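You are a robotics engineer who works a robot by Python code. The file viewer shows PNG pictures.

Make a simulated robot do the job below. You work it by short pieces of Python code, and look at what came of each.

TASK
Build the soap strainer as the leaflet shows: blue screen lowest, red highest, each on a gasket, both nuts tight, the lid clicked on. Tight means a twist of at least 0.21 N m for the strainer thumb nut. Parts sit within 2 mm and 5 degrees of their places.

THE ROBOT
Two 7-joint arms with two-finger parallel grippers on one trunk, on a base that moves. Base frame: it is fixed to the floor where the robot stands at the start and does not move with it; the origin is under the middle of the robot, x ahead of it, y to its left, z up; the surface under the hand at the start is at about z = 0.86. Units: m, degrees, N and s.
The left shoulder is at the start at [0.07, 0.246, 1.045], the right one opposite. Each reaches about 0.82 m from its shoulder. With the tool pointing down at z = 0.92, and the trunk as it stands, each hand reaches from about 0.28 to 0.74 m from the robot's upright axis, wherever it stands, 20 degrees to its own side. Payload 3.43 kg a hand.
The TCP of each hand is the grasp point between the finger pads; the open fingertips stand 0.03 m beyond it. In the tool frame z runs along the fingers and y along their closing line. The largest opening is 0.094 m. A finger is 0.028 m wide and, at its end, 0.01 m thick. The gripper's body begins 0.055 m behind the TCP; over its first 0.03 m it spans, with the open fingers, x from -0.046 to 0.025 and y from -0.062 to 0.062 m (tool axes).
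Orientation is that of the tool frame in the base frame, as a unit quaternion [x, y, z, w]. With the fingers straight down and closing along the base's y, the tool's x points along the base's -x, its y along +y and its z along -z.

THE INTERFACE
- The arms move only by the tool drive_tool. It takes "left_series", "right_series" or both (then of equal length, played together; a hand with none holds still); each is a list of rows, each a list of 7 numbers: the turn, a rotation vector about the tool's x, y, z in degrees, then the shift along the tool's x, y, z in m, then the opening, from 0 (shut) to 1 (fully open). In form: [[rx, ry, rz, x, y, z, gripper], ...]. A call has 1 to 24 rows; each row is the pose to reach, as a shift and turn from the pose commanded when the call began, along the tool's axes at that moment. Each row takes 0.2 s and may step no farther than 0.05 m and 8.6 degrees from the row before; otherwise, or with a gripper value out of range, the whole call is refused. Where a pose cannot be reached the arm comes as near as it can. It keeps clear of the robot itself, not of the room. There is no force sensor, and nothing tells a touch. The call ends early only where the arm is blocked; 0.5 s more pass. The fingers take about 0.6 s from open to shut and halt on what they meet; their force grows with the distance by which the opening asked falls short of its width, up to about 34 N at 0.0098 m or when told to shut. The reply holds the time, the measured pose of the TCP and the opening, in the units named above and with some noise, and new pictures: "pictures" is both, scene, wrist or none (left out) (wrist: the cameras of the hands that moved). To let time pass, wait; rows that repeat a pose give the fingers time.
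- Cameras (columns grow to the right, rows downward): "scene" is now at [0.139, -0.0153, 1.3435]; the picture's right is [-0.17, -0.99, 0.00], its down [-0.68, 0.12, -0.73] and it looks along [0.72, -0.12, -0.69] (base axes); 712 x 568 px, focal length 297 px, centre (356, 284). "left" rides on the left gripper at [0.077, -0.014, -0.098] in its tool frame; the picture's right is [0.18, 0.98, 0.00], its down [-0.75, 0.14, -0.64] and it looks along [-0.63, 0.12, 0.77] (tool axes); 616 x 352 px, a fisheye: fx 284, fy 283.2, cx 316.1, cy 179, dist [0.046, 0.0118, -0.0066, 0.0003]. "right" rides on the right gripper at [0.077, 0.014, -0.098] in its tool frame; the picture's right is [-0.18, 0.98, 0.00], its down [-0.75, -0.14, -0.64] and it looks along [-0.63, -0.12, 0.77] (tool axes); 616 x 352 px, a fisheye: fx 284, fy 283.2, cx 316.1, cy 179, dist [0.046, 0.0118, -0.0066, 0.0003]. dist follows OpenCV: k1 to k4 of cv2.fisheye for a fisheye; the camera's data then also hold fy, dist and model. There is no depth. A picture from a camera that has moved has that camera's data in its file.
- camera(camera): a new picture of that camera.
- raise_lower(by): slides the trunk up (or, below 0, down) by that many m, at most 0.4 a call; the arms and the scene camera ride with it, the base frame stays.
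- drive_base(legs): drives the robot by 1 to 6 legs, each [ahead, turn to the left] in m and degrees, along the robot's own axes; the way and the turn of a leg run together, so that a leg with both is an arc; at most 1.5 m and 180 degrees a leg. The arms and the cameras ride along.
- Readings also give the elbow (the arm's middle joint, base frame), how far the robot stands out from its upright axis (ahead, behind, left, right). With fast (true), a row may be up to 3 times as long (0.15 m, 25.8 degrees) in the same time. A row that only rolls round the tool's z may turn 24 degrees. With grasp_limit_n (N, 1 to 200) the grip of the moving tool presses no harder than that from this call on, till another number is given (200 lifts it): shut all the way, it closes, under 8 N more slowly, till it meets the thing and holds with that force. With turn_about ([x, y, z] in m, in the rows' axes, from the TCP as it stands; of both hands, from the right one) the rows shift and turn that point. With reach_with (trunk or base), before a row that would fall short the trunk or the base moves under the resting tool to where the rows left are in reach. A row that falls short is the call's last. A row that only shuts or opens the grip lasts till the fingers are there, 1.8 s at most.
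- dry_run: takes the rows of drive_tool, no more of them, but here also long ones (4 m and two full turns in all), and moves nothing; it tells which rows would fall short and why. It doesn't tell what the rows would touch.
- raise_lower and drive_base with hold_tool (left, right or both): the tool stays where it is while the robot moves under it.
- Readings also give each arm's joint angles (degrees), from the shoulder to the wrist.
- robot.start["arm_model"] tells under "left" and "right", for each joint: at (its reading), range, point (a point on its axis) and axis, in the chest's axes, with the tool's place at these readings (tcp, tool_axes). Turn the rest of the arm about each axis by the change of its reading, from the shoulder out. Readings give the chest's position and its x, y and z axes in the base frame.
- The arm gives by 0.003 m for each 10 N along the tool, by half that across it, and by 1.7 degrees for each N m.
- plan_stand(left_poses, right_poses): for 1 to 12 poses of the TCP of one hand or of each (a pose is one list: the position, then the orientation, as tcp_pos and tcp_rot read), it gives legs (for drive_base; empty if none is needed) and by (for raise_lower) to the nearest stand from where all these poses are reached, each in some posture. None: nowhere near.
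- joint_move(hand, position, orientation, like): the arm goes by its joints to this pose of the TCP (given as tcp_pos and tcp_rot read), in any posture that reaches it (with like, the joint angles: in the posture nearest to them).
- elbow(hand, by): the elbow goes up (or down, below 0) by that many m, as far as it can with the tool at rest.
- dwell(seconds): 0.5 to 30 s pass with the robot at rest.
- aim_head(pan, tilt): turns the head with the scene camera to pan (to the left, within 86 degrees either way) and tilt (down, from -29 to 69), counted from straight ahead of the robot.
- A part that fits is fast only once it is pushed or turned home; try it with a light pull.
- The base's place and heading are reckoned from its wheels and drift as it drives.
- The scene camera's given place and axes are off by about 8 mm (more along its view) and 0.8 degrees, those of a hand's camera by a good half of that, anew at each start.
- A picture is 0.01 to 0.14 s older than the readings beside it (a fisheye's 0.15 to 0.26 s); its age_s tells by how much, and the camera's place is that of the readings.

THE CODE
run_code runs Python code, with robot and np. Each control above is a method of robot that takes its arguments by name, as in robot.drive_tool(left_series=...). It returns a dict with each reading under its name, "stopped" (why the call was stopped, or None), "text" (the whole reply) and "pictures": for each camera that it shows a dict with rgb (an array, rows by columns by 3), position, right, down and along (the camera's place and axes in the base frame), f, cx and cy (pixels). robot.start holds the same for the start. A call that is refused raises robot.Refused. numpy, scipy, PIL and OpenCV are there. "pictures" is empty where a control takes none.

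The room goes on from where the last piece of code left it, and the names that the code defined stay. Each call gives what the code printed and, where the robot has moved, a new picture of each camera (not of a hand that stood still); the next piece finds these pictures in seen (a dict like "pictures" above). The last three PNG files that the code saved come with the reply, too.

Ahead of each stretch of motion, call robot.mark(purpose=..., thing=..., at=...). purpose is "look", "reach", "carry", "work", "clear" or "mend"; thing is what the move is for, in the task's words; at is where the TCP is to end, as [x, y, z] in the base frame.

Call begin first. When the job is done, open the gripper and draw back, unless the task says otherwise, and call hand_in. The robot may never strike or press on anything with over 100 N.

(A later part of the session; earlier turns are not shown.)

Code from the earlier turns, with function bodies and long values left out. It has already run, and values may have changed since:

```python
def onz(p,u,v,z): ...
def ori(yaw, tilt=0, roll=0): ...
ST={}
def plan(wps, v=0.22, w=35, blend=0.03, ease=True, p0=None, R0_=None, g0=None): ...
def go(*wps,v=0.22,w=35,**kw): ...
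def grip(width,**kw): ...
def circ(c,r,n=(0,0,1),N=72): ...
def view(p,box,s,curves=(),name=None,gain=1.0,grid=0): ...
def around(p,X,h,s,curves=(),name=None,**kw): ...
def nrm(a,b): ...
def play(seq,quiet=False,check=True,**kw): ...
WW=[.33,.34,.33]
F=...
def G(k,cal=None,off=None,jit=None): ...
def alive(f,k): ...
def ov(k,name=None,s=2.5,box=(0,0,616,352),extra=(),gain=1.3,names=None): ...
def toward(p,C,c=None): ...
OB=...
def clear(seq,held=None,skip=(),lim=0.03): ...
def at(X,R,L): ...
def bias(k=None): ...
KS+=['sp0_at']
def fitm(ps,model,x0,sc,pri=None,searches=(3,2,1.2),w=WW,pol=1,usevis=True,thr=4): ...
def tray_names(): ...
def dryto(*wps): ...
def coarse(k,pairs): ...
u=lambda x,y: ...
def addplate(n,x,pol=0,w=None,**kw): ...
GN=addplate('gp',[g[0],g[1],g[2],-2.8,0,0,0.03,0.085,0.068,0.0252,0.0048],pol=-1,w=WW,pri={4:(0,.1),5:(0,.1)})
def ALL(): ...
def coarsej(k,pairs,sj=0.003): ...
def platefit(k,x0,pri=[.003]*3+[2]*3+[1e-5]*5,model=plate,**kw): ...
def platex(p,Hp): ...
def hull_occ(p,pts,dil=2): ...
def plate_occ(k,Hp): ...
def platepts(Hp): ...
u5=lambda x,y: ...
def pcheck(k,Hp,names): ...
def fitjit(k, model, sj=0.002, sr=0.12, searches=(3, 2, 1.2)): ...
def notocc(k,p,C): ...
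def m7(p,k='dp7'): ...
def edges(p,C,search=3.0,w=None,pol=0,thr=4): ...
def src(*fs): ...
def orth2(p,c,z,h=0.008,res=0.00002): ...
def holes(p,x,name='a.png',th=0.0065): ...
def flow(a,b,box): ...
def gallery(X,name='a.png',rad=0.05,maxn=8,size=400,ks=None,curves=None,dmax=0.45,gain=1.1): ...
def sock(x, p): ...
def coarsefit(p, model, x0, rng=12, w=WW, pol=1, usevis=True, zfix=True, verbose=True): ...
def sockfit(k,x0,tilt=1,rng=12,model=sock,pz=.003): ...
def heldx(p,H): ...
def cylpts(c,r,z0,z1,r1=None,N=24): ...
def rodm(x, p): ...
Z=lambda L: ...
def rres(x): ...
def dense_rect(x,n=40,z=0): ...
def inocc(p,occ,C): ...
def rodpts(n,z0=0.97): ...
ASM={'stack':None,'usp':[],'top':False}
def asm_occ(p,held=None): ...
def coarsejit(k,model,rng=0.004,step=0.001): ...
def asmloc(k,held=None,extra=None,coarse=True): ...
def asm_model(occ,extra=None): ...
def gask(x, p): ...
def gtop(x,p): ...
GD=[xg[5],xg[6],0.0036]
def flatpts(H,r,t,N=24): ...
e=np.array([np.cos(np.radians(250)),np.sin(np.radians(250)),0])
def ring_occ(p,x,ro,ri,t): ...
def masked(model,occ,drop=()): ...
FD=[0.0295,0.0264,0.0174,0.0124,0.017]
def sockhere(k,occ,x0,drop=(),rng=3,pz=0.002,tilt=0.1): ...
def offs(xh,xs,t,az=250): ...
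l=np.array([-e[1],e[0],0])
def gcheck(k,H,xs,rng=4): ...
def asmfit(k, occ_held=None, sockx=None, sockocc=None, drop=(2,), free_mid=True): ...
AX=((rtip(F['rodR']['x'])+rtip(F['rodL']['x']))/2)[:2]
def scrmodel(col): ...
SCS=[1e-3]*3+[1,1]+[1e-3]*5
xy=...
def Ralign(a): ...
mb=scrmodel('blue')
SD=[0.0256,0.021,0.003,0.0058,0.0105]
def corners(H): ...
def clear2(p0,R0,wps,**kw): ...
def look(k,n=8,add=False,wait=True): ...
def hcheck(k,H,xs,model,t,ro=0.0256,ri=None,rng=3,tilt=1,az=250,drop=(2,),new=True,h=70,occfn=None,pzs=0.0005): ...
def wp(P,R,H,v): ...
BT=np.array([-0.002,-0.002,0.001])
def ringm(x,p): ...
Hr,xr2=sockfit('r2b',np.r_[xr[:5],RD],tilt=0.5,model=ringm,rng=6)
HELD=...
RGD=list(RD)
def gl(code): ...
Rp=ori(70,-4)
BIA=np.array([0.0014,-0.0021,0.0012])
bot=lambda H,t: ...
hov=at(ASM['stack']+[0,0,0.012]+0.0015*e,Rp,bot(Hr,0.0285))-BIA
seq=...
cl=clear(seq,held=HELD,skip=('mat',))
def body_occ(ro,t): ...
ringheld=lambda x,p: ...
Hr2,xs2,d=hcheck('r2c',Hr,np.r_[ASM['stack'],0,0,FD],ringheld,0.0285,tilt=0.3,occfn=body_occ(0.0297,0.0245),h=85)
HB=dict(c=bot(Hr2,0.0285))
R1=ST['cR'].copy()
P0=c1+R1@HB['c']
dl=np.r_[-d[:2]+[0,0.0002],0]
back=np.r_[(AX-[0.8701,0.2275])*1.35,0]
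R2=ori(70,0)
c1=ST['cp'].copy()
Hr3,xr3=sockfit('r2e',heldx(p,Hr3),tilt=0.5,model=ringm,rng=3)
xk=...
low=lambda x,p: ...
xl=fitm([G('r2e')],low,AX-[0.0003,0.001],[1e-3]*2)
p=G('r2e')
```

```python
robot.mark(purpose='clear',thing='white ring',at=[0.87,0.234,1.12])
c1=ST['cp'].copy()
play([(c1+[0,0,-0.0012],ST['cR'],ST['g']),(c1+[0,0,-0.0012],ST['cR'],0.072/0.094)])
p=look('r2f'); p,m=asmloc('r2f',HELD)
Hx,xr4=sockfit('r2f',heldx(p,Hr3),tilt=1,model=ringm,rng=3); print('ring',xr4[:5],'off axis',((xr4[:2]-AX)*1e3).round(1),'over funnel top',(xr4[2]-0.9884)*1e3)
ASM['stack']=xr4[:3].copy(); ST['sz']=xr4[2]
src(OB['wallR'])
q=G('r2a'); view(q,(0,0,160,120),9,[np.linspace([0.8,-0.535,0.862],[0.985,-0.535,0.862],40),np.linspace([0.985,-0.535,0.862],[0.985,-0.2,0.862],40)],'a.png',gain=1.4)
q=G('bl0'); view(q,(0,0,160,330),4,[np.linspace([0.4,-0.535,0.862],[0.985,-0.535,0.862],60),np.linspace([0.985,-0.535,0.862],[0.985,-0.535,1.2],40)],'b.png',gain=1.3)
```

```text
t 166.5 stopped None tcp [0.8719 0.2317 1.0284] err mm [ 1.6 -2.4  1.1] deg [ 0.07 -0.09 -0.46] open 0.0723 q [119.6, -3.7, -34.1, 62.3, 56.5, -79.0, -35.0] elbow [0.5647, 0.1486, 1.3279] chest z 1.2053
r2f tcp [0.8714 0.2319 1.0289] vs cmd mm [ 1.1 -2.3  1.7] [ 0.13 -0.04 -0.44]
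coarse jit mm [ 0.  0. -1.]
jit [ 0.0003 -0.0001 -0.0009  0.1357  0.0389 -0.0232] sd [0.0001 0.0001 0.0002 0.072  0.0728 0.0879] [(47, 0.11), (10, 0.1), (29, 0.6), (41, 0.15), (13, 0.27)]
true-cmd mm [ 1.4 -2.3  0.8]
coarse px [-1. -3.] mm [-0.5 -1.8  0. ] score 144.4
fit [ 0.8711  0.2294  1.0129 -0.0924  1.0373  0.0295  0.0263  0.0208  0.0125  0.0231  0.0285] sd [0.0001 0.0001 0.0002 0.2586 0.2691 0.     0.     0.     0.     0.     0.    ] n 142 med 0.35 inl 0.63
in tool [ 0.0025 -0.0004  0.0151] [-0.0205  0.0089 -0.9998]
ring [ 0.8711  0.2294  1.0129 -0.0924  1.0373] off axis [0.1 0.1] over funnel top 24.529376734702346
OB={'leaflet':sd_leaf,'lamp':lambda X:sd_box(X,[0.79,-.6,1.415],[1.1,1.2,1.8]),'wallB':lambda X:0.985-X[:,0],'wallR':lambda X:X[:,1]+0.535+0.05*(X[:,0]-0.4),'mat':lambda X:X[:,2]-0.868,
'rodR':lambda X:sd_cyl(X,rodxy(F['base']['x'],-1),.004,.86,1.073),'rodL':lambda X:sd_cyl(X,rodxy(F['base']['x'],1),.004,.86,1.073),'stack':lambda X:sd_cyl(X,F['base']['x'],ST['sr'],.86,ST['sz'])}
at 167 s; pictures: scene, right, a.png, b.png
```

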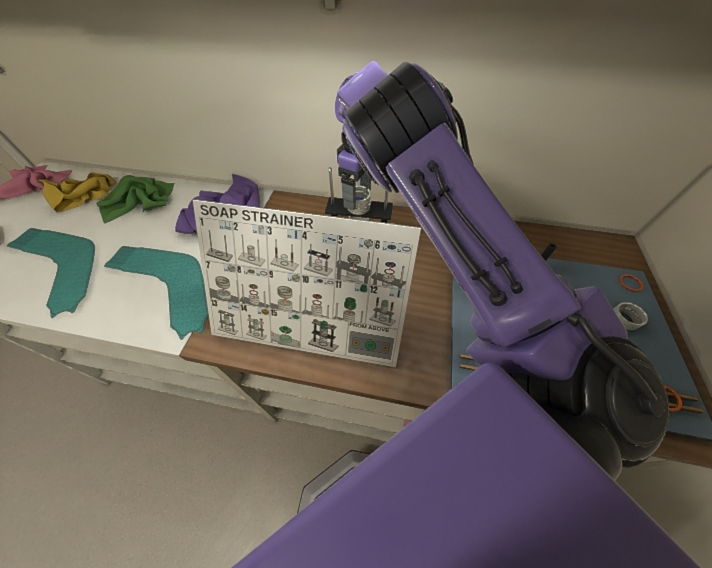

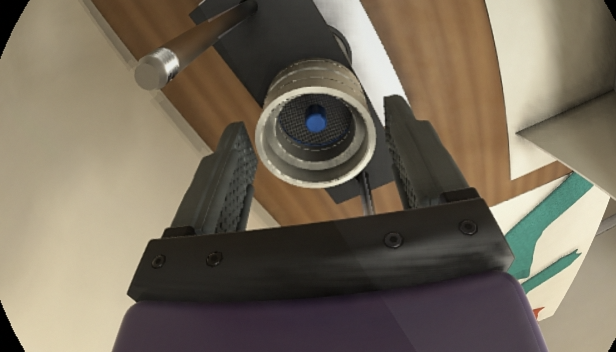

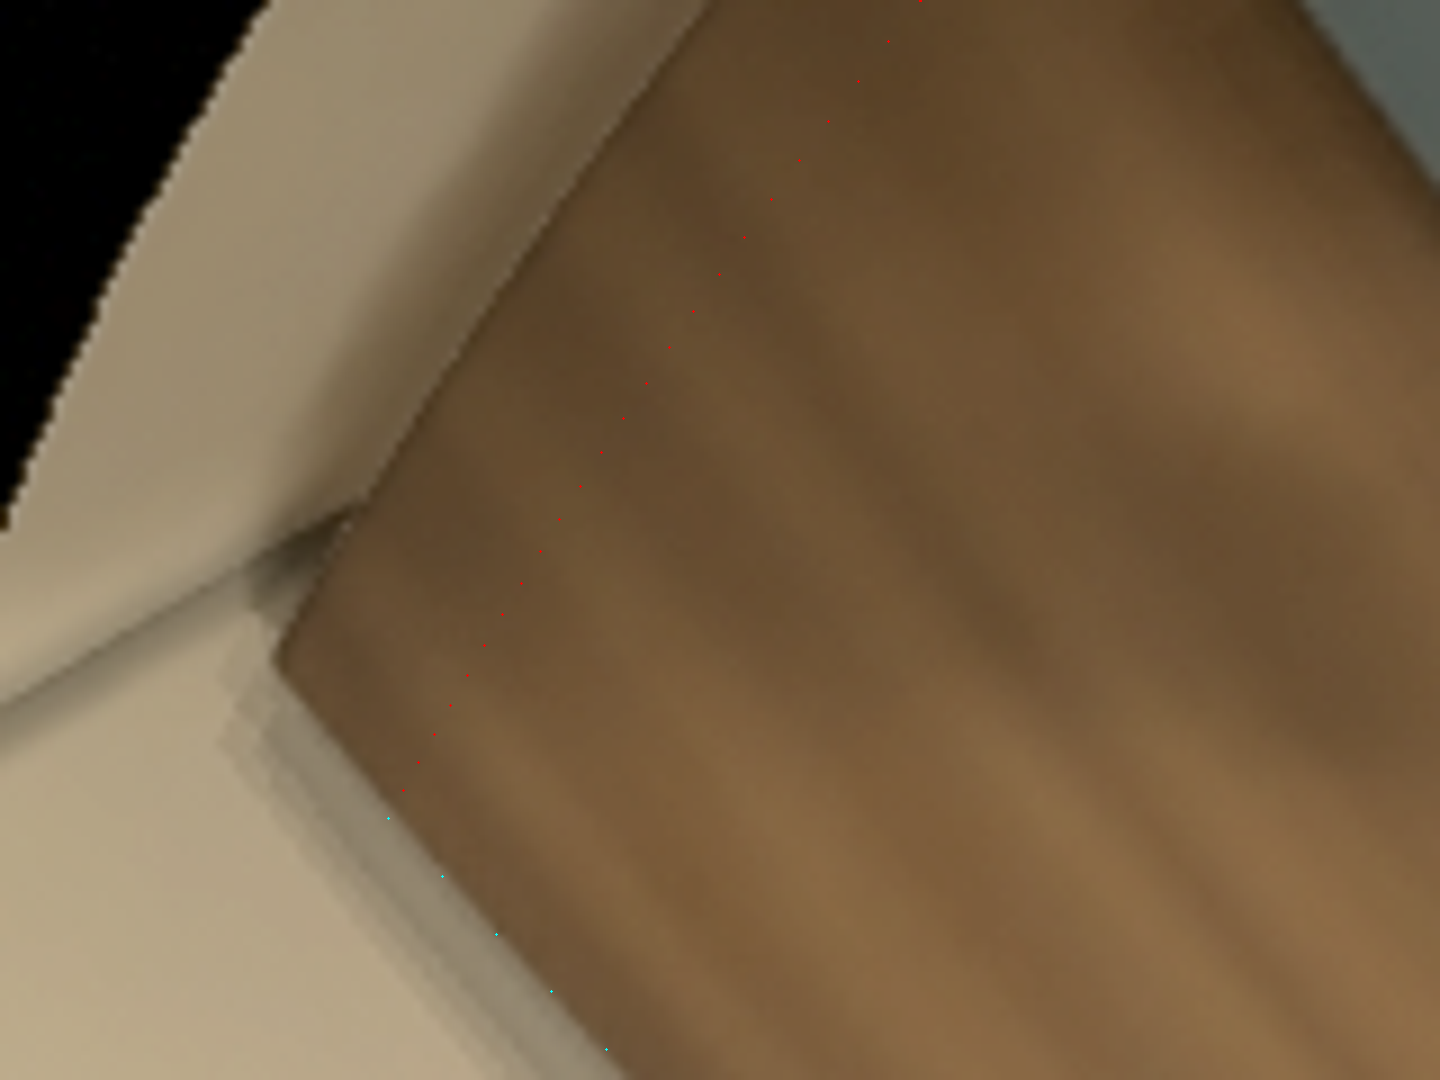

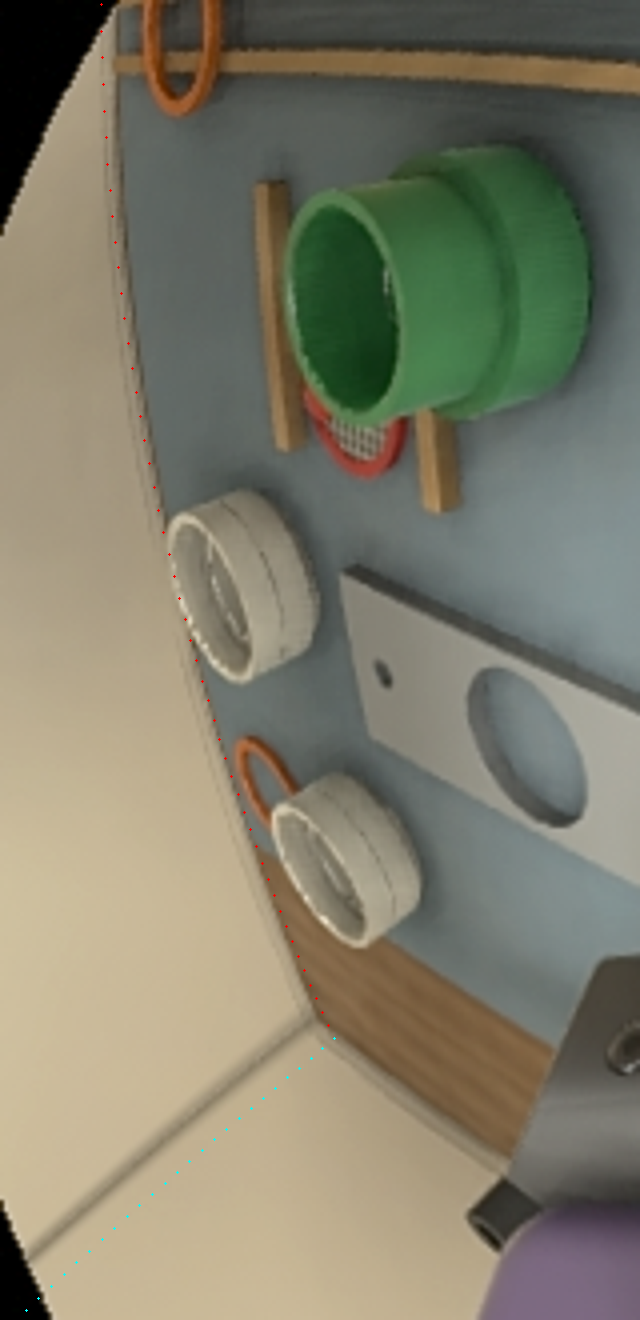

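```python
def azline(q,pts):
    o=q['position']; D=np.array([onz(q,u_,v_,o[2]-1)-o for u_,v_ in pts]); a_=np.arctan2(D[:,1],D[:,0]); return o[:2],a_
o1,a1=azline(G('r2a'),[(0.5,79.5),(20,67.5),(39,56.5)]); o2,a2=azline(G('bl0'),[(40,286.5),(60,269.5),(77,255)])
print(np.degrees(a1),np.degrees(a2))
A_=np.array([[np.cos(a1.mean()),-np.cos(a2.mean())],[np.sin(a1.mean()),-np.sin(a2.mean())]]); t_=np.linalg.solve(A_,o2-o1); print('corner',o1+t_[0]*A_[:,0])
q=G('r2a'); print([onz(q,u_/9,v_/9,0.8615).round(3) for u_,v_ in((718,0),(500,300),(272,660),(625,1078))])
q=G('bl0'); print([onz(q,u_/4,v_/4,0.8615).round(3) for u_,v_ in((113,100),(120,250),(150,470),(250,850),(320,1020))])
xg=fitm([G('r2a')],gtop,np.r_[F['g2']['x'][:2],0.8743,0,0,GD[:2]],[1e-3]*3+[1,1]+[1e-3]*2,pri=[.003,.003,1e-5,.01,.01,1e-5,1e-5])
g=np.r_[xg[:2],0.8707]
for yaw,tl in((0,3),(-20,4),(-40,4),(10,3),(20,3)):
    R=ori(yaw,tl); T=at(g,R,[0.007,0,0.0305]); print(yaw,tl,end=' ')
    clear2(T+[0,0,0.04],R,[(T,R,0.066)],skip=('mat',),lim=0.05); dryto(([0.87,0.23,1.125],ori(70)),([0.79,-0.3,1.04],ori(yaw/2+20)),(T+[0,0,0.035],R),(T,R))
```

```text
[-24.7053 -24.73   -24.7911] [-48.6047 -48.6273 -48.7169]
corner [ 0.9993 -0.5736]
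[array([ 0.886, -0.55 ,  0.862]), array([ 0.926, -0.552,  0.862]), array([ 0.983, -0.555,  0.862]), array([ 0.987, -0.497,  0.862])]
[array([ 0.526, -0.525,  0.862]), array([ 0.582, -0.53 ,  0.862]), array([ 0.671, -0.535,  0.862]), array([ 0.864, -0.545,  0.862]), array([ 0.977, -0.544,  0.862])]
fit [ 0.7949 -0.4692  0.8743 -0.     -0.      0.0256  0.021 ] sd [0.0001 0.0001 0.     0.01   0.01   0.     0.    ] n 58 med 0.11 inl 1.0
0 3 rows 3 clearances mm [(20, 'wallR', 'wrist', 2), (28, 'wallR', 'body', 0), (34, 'wallR', 'fingers', 0)]
every row is in reach
-20 4 rows 3 clearances mm [(18, 'wallR', 'body', 1), (23, 'wallR', 'wrist', 0), (31, 'wallR', 'fingers', 0)]
every row is in reach
-40 4 rows 3 clearances mm [(13, 'wallR', 'body', 0), (26, 'wallR', 'wrist', 0), (33, 'wallR', 'fingers', 0)]
every row is in reach
10 3 rows 3 clearances mm [(20, 'wallR', 'wrist', 2), (25, 'wallR', 'body', 0), (33, 'wallR', 'fingers', 0)]
every row is in reach
20 3 rows 3 clearances mm [(19, 'wallR', 'wrist', 0), (24, 'wallR', 'body', 0), (34, 'wallR', 'fingers', 0), (48, 'wallR', 'cam', 1)]
every row is in reach
at 167 s; pictures: scene
```

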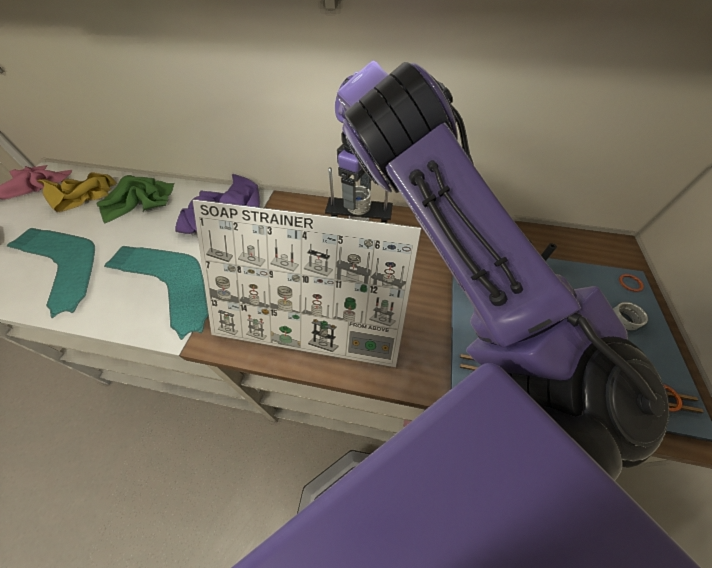

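```python
Rg=ori(0,4); Tg=at(g,Rg,[0.007,0,0.0307]); hov=Tg+[0,0,0.03]-BT
c1=ST['cp'].copy()
seq=plan([([c1[0],c1[1],1.115],None,None),([0.84,0.10,1.13],ori(60),0.068),([0.785,-0.30,1.05],ori(10,4),0.068),([hov[0]-0.003,hov[1]+0.012,0.985],Rg,None,0.2),(hov,None,None,0.14)])
cl=clear(seq,skip=('stack','mid')); assert all(c_[0]>=8 for c_ in cl)
robot.mark(purpose='reach',thing='gasket',at=Tg.tolist())
play(seq)
p=look('g2a',add=True)
ov('g2a','a.png',2.5,names=[n for n in tray_names()+GN if alive(F[n],'g2a')])
```

```text
rows 23 clearances mm [(21, 'rodR', 'fingers', 4), (22, 'wallR', 'wrist', 22), (28, 'rodL', 'body', 0)]
t 172.0 stopped None tcp [ 0.7994 -0.4695  0.9311] err mm [-2.3 -2.3  0.3] deg [ 0.12  0.1  -0.11] open 0.0687 q [142.3, 75.4, -74.6, 39.2, 49.7, -74.6, -34.7] elbow [0.5955, -0.2236, 1.2399] chest z 1.2047
g2a tcp [ 0.7998 -0.4692  0.9318] vs cmd mm [-1.9 -2.   1. ] [ 0.11 -0.06 -0.2 ]
at 173 s; pictures: scene, right, a.png
```

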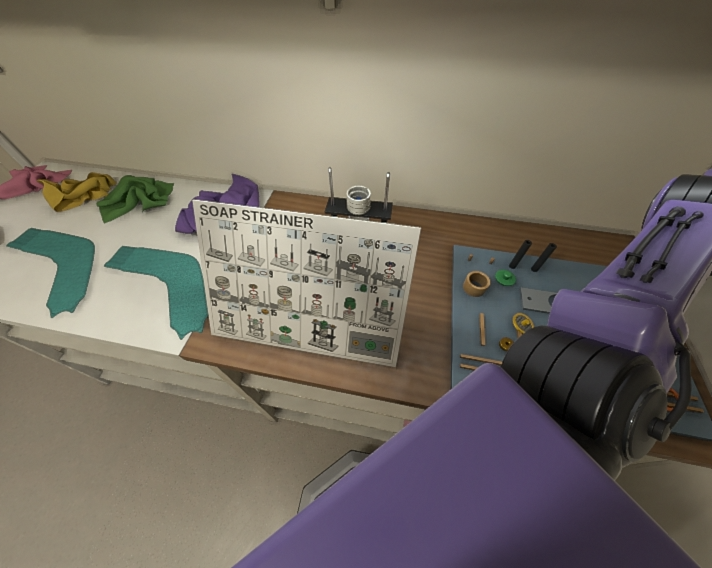

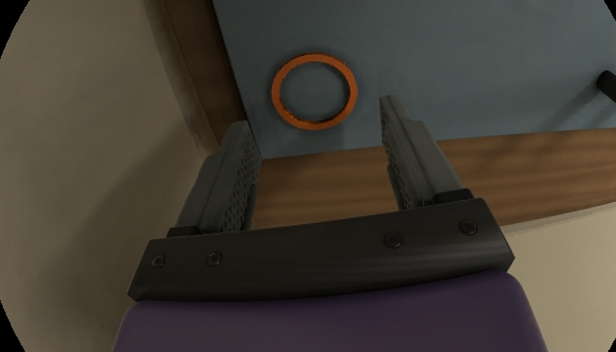

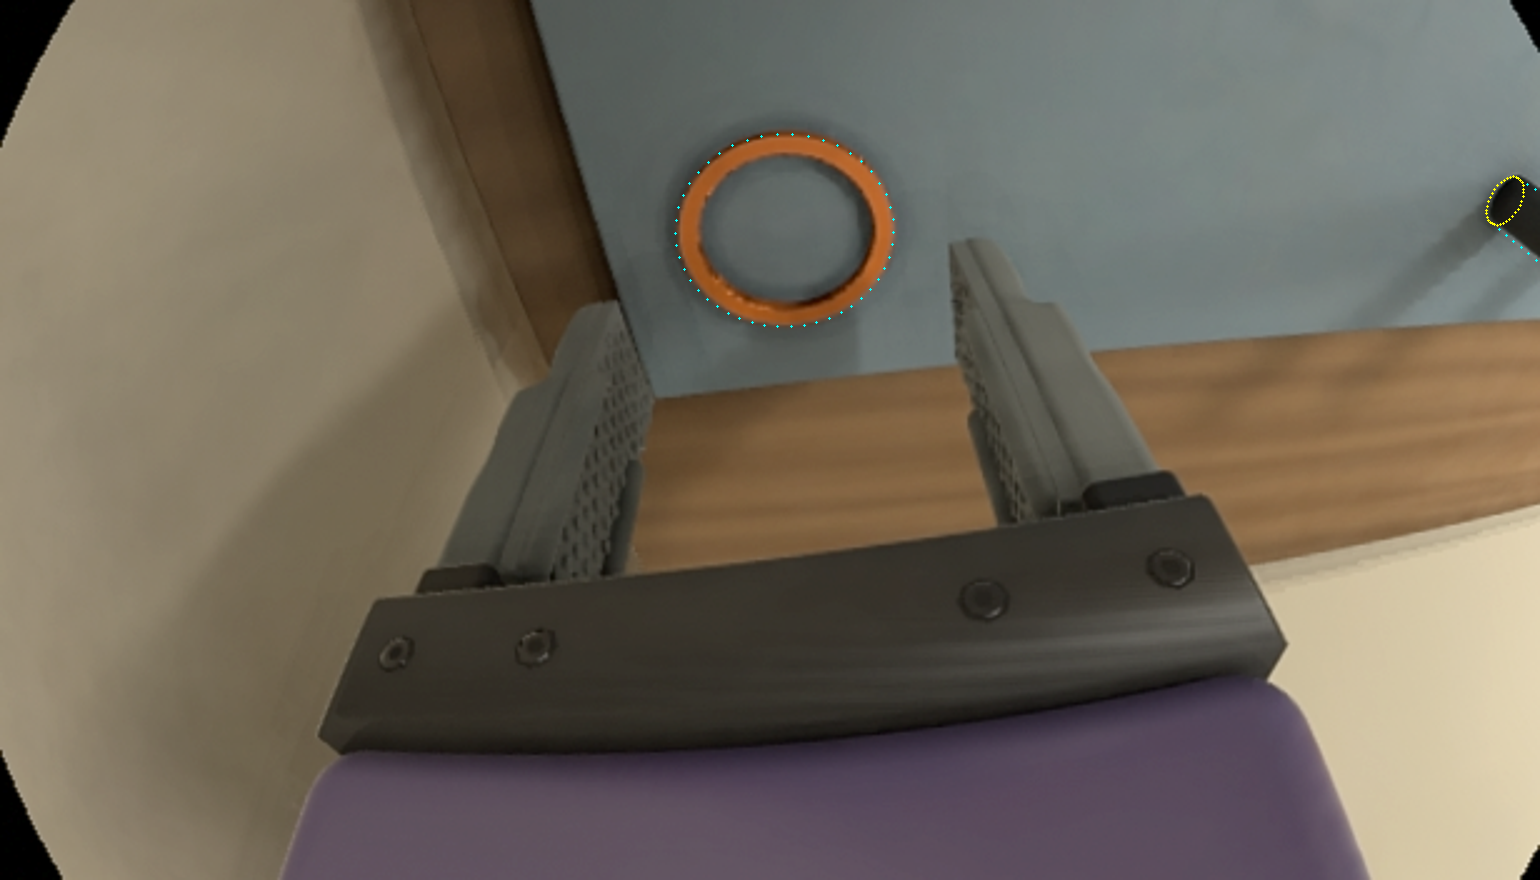

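```python
Hx,xg=sockfit('g2a',xg,tilt=0.05,model=gtop,rng=4,pz=0.002); b=bias('g2a')
T=at(xg[:3],Rg,[0.007,0,0.0270])-b
go((T+[0,0,0.014],Rg,0.066,0.07),(T,Rg,0.062,0.05))
p=look('g2b')
Hg,xg2=sockfit('g2b',xg,tilt=0.05,model=gtop,rng=4); print(ST['r']['chest position'] if 'chest position' in ST['r'] else '')
```

```text
coarse px [ 1. -2.] mm [-1.2  0.8  0. ] score 120.1
fit [ 0.7937 -0.4684  0.8746 -0.001   0.0052  0.0256  0.021 ] sd [0.0001 0.0001 0.0003 0.0498 0.0498 0.     0.    ] n 116 med 0.11 inl 0.93
in tool [0.01   0.0006 0.0566] [-0.0696  0.0021 -0.9976]
t 174.2 stopped None tcp [ 0.7996 -0.4684  0.9026] err mm [-1.1 -2.   1.5] deg [ 0.12  0.22 -0.23] open 0.0619 q [139.3, 79.6, -66.6, 36.2, 43.2, -72.0, -33.5] elbow [0.588, -0.2282, 1.2189] chest z 1.2048
g2b tcp [ 0.7995 -0.4677  0.9027] vs cmd mm [-1.2 -1.3  1.6] [ 0.11 -0.01 -0.15]
coarse px [1. 0.] mm [0.1 0.5 0. ] score 116.9
fit [ 0.7941 -0.468   0.8748 -0.0016  0.0069  0.0256  0.021 ] sd [0.0001 0.0001 0.0002 0.0496 0.0496 0.     0.    ] n 114 med 0.19 inl 0.86
in tool [ 0.0074 -0.0004  0.0275] [-0.0683  0.0021 -0.9977]
[0.1535, 0.0997, 1.2047]
at 175 s; pictures: scene, right
```

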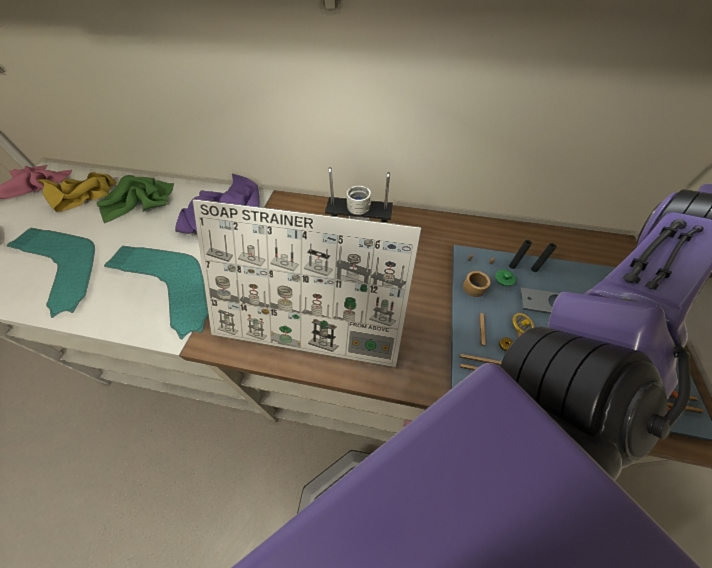

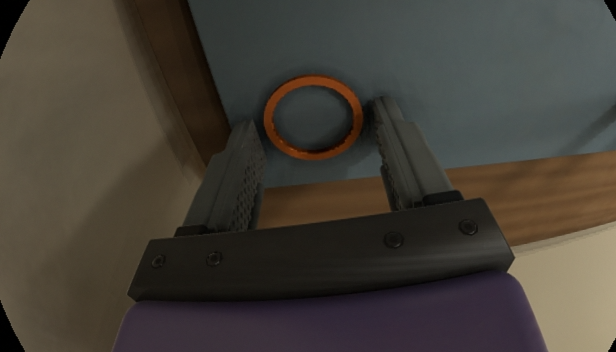

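```python
c1=ST['cp'].copy()
play([(c1+[0,0,-0.0007],ST['cR'],0.058/0.094),(c1+[0,0,-0.0007],ST['cR'],0.0)],grasp_limit_n=15)
p=look('g2c')
Hg,xg3=sockfit('g2c',heldx(p,Hg),tilt=1,model=gtop,rng=4)
```

```text
t 175.9 stopped None tcp [ 0.7983 -0.4684  0.9035] err mm [-2.4 -2.   3.1] deg [ 0.12  0.22 -0.23] open 0.0495 q [139.4, 79.3, -67.0, 36.7, 43.6, -71.7, -33.9] elbow [0.5857, -0.2305, 1.2193] chest z 1.2047
g2c tcp [ 0.7988 -0.4677  0.9034] vs cmd mm [-1.9 -1.3  3.1] [-0.01  0.   -0.29]
coarse px [1. 0.] mm [0.1 0.5 0. ] score 98.4
fit [ 0.794  -0.4678  0.8753 -0.0185  0.3017  0.0256  0.021 ] sd [0.0002 0.0001 0.0004 0.4507 0.3971 0.     0.    ] n 94 med 0.13 inl 0.86
in tool [ 0.0067 -0.0001  0.0277] [-0.0679  0.006  -0.9977]
at 176 s; pictures: scene, right
```

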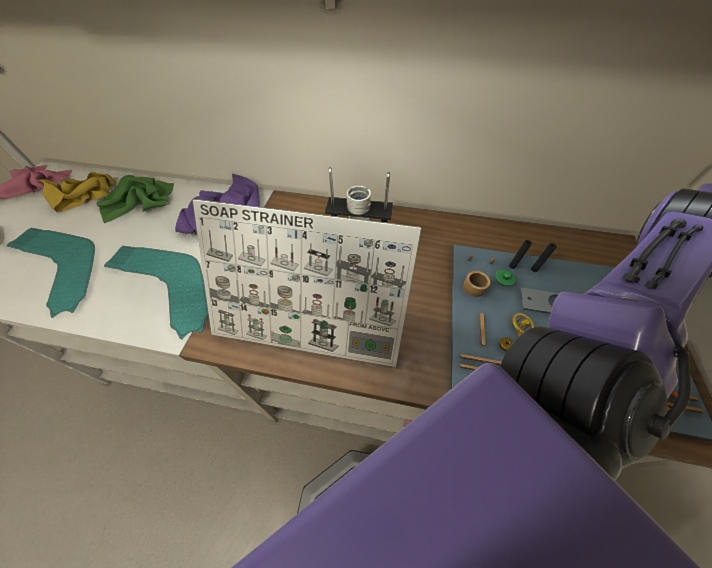

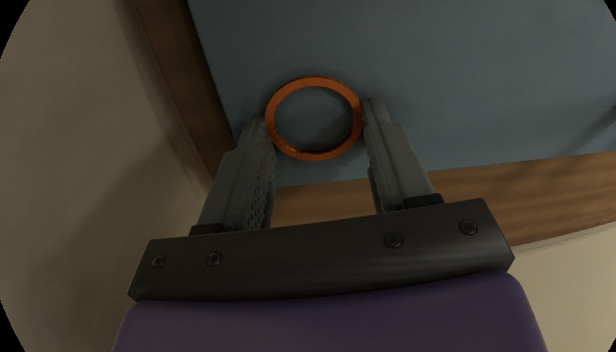

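```python
F['g2']['t1']='g2b'; KS.remove('g2a')
HELD=flatpts(Hg,0.0256,0.0036); Rp=ori(70,14); BIA=np.array([0.0012,-0.0024,0.001])
hov=at(ASM['stack']+[0,0,0.013]-0.002*e,Rp,bot(Hg,0.0036))-BIA
robot.mark(purpose='carry',thing='gasket',at=(hov+[0,0,-0.01]).tolist())
c1=ST['cp'].copy()
go((c1+[0,0.002,0.03],None,None,0.08)); assert ST['o']>0.047
seq=plan([([0.79,-0.42,0.99],ori(8,4),None),([0.79,-0.29,1.05],ori(25,6),None),([0.815,0.03,1.125],ori(62,12),None),([0.845,0.175,1.135],Rp,None),([hov[0],hov[1],1.12],None,None,0.18),(hov+[0,0,0.03],None,None,0.15),(hov,None,None,0.1)])
cl=clear(seq,held=HELD,skip=('mat',)); assert all(c_[0]>=8 or c_[1] in('stack',) for c_ in cl)
clear2(hov,Rp,[(hov+[0,0,-0.011]+0.002*e,)],held=HELD,skip=('stack','mid'))
play(seq)
Hg2,xs2,d=hcheck('g2d',Hg,np.r_[ASM['stack'],0,0,RGD[:5]],gtop,0.0036,ri=0.021,drop=(2,3),pzs=0.001)
```

```text
t 177.6 stopped None tcp [ 0.7993 -0.4661  0.9322] err mm [-1.4 -1.7  1.8] deg [ 0.12  0.22 -0.23] open 0.0495 q [142.2, 74.0, -75.1, 41.6, 50.0, -73.4, -35.6] elbow [0.5954, -0.2185, 1.2419] chest z 1.2053
rows 22 clearances mm [(8, 'stack', 'held', 21), (12, 'stack', 'fingers', 21), (22, 'rodR', 'held', 17), (25, 'rodR', 'fingers', 16), (27, 'wallR', 'wrist', 0)]
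rows 2 clearances mm []
t 182.4 stopped None tcp [0.8723 0.2296 1.0579] err mm [ 2.1 -3.3  0.9] deg [ 0.04  0.04 -0.44] open 0.0495 q [130.1, -1.3, -30.8, 74.5, 59.7, -66.5, -49.3] elbow [0.5525, 0.123, 1.3739] chest z 1.2056
g2d tcp [0.8721 0.2297 1.0587] vs cmd mm [ 2.  -3.2  1.6] [ 0.06  0.02 -0.46]
bias [ 2.2 -3.9  1.4] held [ 0.0065 -0.0001  0.0281] [-0.0634  0.0018 -0.998 ] socket [0.8708 0.229  1.014 ] off axis [-0.3 -0.3]
held bottom minus socket top mm: xyz [ 2.1  1.2 12.1] lead -1.9 side 1.5
at 183 s; pictures: scene, right, a.png
```

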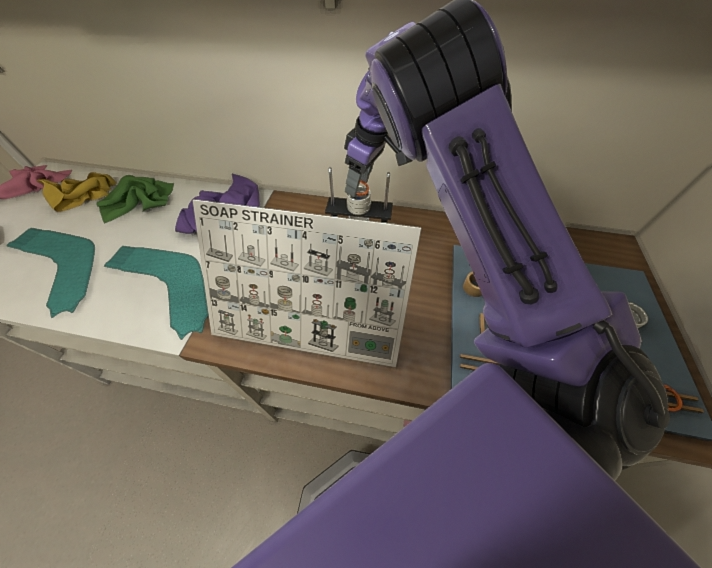

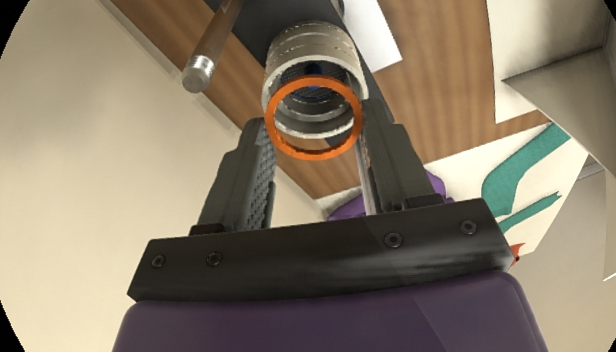

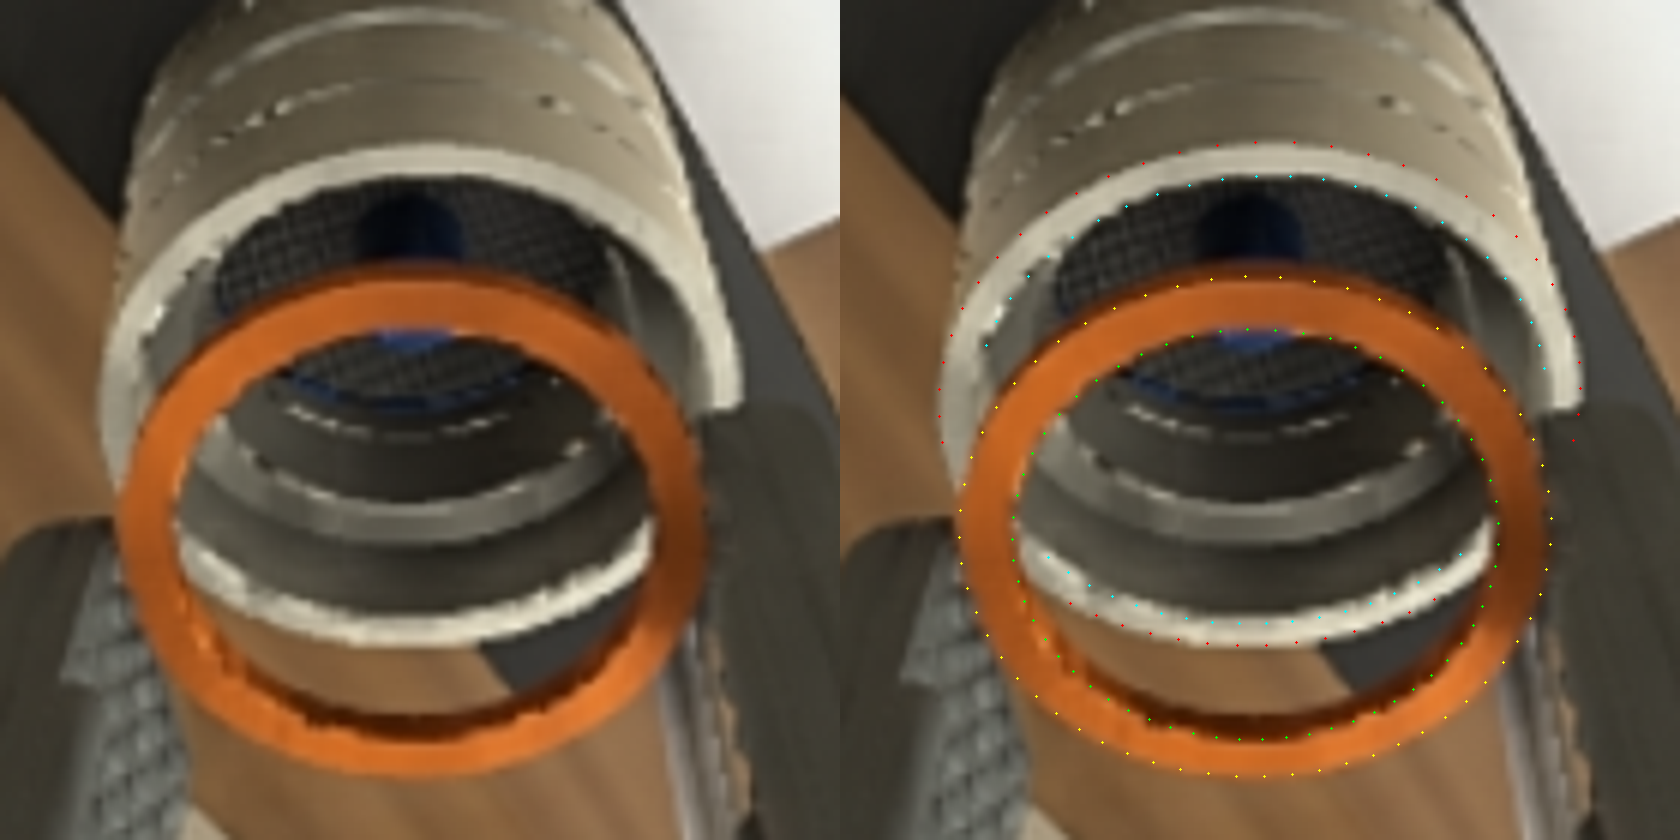

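```python
c1=ST['cp'].copy(); dl=np.r_[-d[:2],0]
go((c1+dl-0.0013*e+[0,0,-0.0075],None,None,0.03),(c1+dl+0.0003*e+[0,0,-0.0097],None,None,0.012))
Hg3,xs3,d=hcheck('g2e',Hg2,xs2,gtop,0.0036,ri=0.021,drop=(2,3),rng=2)
```

```text
t 184.2 stopped None tcp [0.8703 0.228  1.0498] err mm [ 2.3 -3.4  2.5] deg [ 0.11 -0.05 -0.44] open 0.0495 q [129.7, -1.3, -30.4, 75.7, 59.7, -64.8, -50.6] elbow [0.5523, 0.1208, 1.37] chest z 1.2056
g2e tcp [0.8696 0.2285 1.0491] vs cmd mm [ 1.6 -2.9  1.8] [ 0.14  0.06 -0.42]
bias [ 1.7 -3.2  1.6] held [ 0.0064 -0.0002  0.0282] [-0.0637  0.0009 -0.998 ] socket [0.871 0.229 1.014] off axis [-0.  -0.3]
held bottom minus socket top mm: xyz [-0.7  0.4  2.5] lead -0.2 side -0.8
at 185 s; pictures: scene, right, a.png
```

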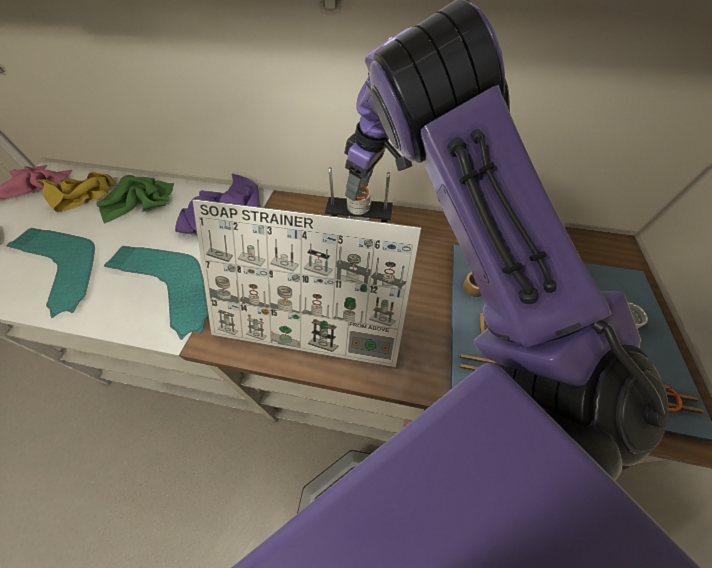

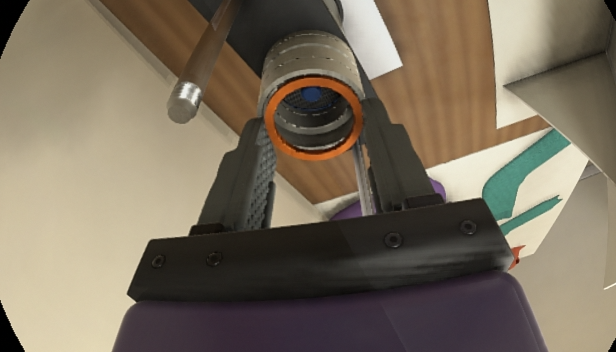

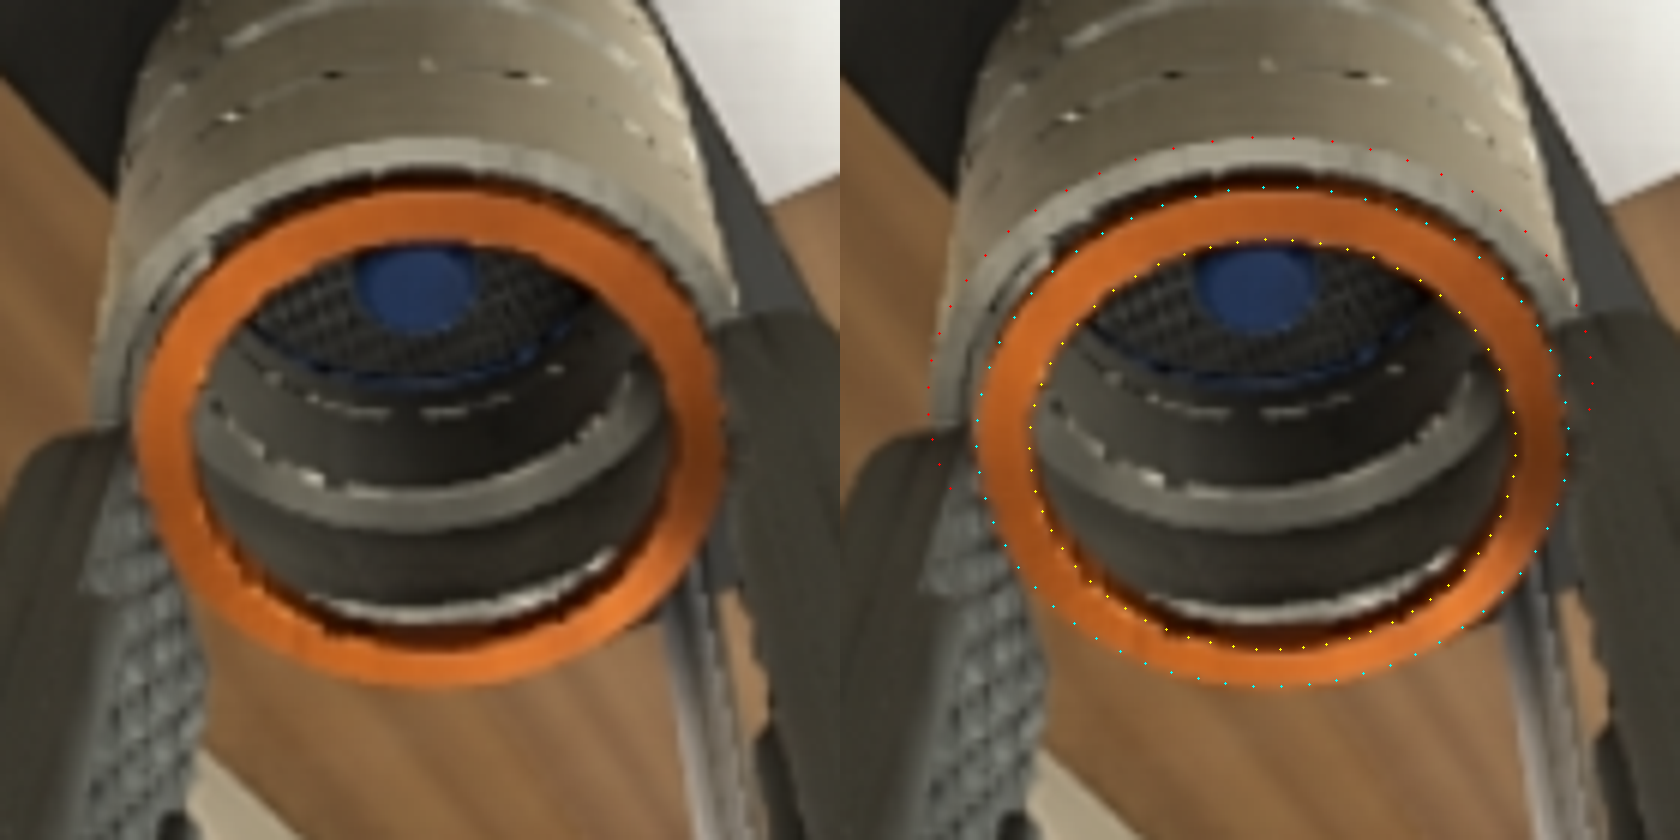

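```python
c1=ST['cp'].copy(); T=c1+0.0007*l+0.0002*e+[0,0,-0.0004]
play([(T,ST['cR'],ST['g']),(T,ST['cR'],ST['g'])])
robot.mark(purpose='clear',thing='gasket',at=[0.87,0.23,1.12])
grip(0.058)
p=look('g2f'); p,m=asmloc('g2f')
xs,mm=sockhere('g2f',np.zeros((352,616),bool),xs3,drop=(2,3),pz=0.001); print('off axis',(xs[:2]-AX)*1e3)
def gin(x,p): 
    o=gtop(x,p); return [(C,toward(p,C)<0.1,k_) for C,_,k_ in o]
xq=fitm([p],gin,np.r_[xs[:2],xs[2]-0.0089,0,0,GD[:2]],[1e-3]*3+[1,1]+[1e-3]*2,pri=[.001,.001,.002,2,2,1e-5,1e-5]); print('gasket top under rim mm',(xs[2]-xq[2])*1e3)
around(p,xs[:3],75,6,[C[k_] for C,k_,o in gin(xq,p)],'a.png')
```

```text
t 185.3 stopped None tcp [0.8696 0.2281 1.049 ] err mm [ 1.  -2.9  2.1] deg [ 0.04  0.04 -0.44] open 0.0495 q [129.3, -2.0, -31.5, 75.7, 61.4, -65.5, -51.1] elbow [0.5539, 0.1235, 1.3694] chest z 1.2036
t 186.1 stopped None tcp [0.8699 0.2281 1.0485] err mm [ 1.3 -2.9  1.6] deg [ 0.04  0.04 -0.44] open 0.0585 q [129.2, -1.9, -31.5, 75.6, 61.4, -65.5, -51.1] elbow [0.5539, 0.1235, 1.3694] chest z 1.2036
g2f tcp [0.8701 0.2284 1.0484] vs cmd mm [ 1.6 -2.6  1.5] [ 0.11 -0.01 -0.38]
coarse jit mm [ 0. -1. -1.]
jit [ 0.0002 -0.0012 -0.0004  0.0974  0.0272 -0.0651] sd [0.0002 0.0001 0.0003 0.0565 0.0779 0.0931] [(33, 0.1), (11, 0.1), (29, 0.47), (39, 0.29), (33, 0.19)]
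true-cmd mm [ 1.7 -3.8  1.1]
coarse px [ 0.5 -1. ] mm [-0.6 -0.5  0. ] score 107.9
fit [ 0.8709  0.2289  1.0138 -0.0009 -0.0206  0.0295  0.0263  0.0208  0.0125  0.0231] sd [0.0001 0.0002 0.0002 0.0947 0.0958 0.     0.     0.     0.     0.    ] n 96 med 0.22 inl 0.73
off axis [-0.1414 -0.444 ]
fit [ 0.8711  0.229   1.0048 -0.5572 -1.6945  0.0256  0.021 ] sd [0.0003 0.0006 0.0005 0.8838 1.0428 0.     0.    ] n 64 med 0.21 inl 0.78
gasket top under rim mm 8.957840309722576
at 187 s; pictures: scene, right, a.png
```

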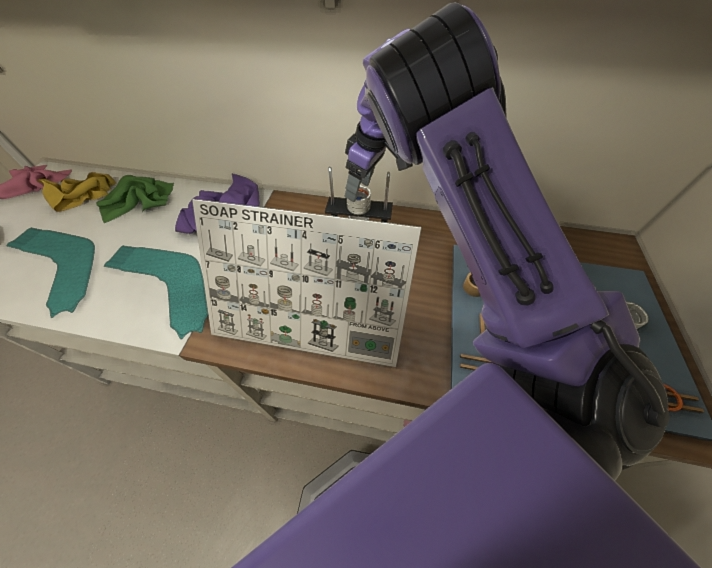

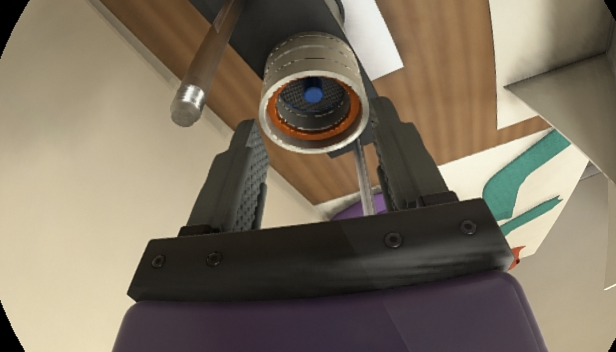

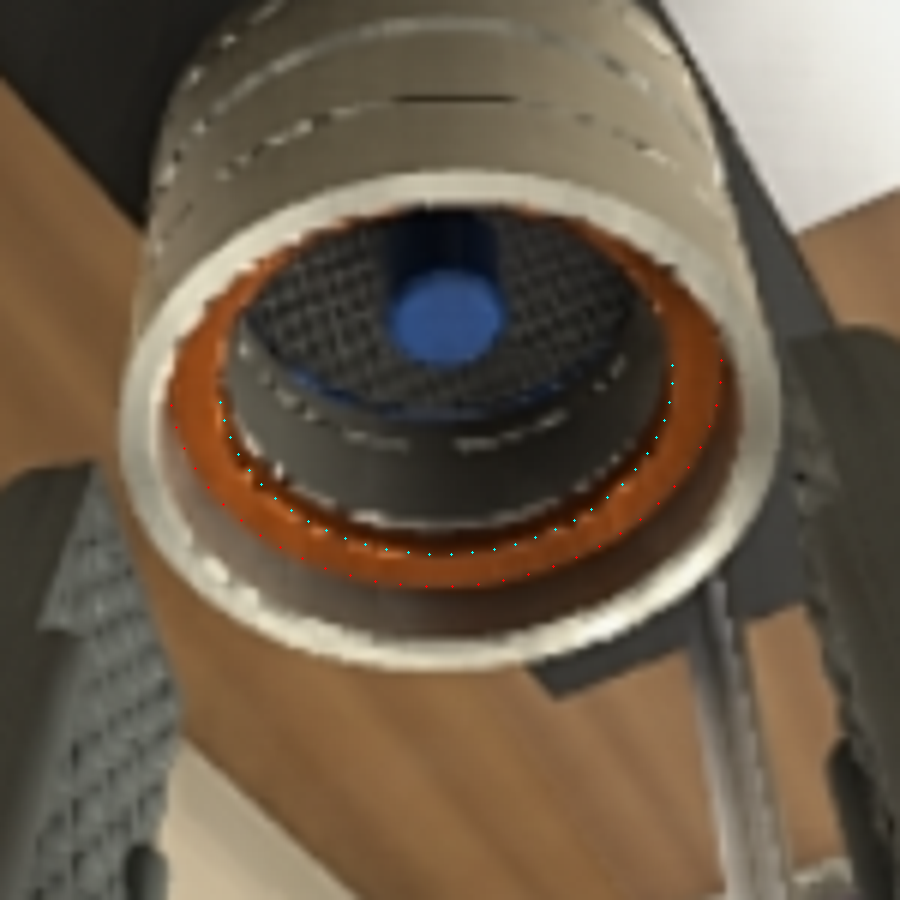

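```python
ASM['stack']=xs[:3].copy(); ST['sz']=xs[2]
my=scrmodel('yel'); xy=np.r_[xy[:5],SD]
x=coarsefit(G('bl3'),my,xy,4); xy=fitm([G('bl3'),G('r2a')],my,x,SCS,pri=[.003]*3+[2,2]+[1e-5]*5)
ay=nrm(xy[3],xy[4]); Ry=Ralign(ay)@ori(70); Ty=at(xy[:3]+ay*0.002,Ry,[0,0,0.0307]); hov=Ty+ay*0.03-BT
c1=ST['cp'].copy()
seq=plan([([c1[0],c1[1],1.118],None,None),([0.825,0.09,1.13],None,0.04),([0.71,-0.11,1.04],Ry,0.03),(hov+ay*0.035,None,None,0.2),(hov,None,None,0.14)])
cl=clear(seq,skip=('stack','mid')); assert all(c_[0]>=8 for c_ in cl)
robot.mark(purpose='reach',thing='yellow screen',at=Ty.tolist())
play(seq)
p=look('ye0',add=True)
ov('ye0','a.png',2.5,names=[n for n in tray_names()+GN if alive(F[n],'ye0')],extra=[c[m] for c,m,_ in my(xy,p) if m.sum()>1])
```

```text
coarse px [-0.5  1. ] mm [ 1.1 -0.6  0. ] score 130.9
fit [  0.6342  -0.1795   0.8809  -0.6859 -15.203    0.0256   0.021    0.003    0.0058   0.0105] sd [0.0001 0.0001 0.0001 0.2829 0.249  0.     0.     0.     0.     0.    ] n 234 med 0.21 inl 0.78
rows 17 clearances mm [(14, 'yel', 'fingers', 16), (16, 'rodR', 'fingers', 3)]
t 190.7 stopped None tcp [ 0.6355 -0.1946  0.9415] err mm [ 0.  -0.7  1.1] deg [ 0.02  0.02 -0.37] open 0.0298 q [155.4, 30.8, -76.1, 124.6, 61.7, -47.3, -137.2] elbow [0.5625, -0.0928, 1.4166] chest z 1.2047
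ye0 tcp [ 0.6349 -0.1946  0.9408] vs cmd mm [-0.6 -0.6  0.3] [ 0.08 -0.03 -0.32]
at 191 s; pictures: scene, right, a.png
```

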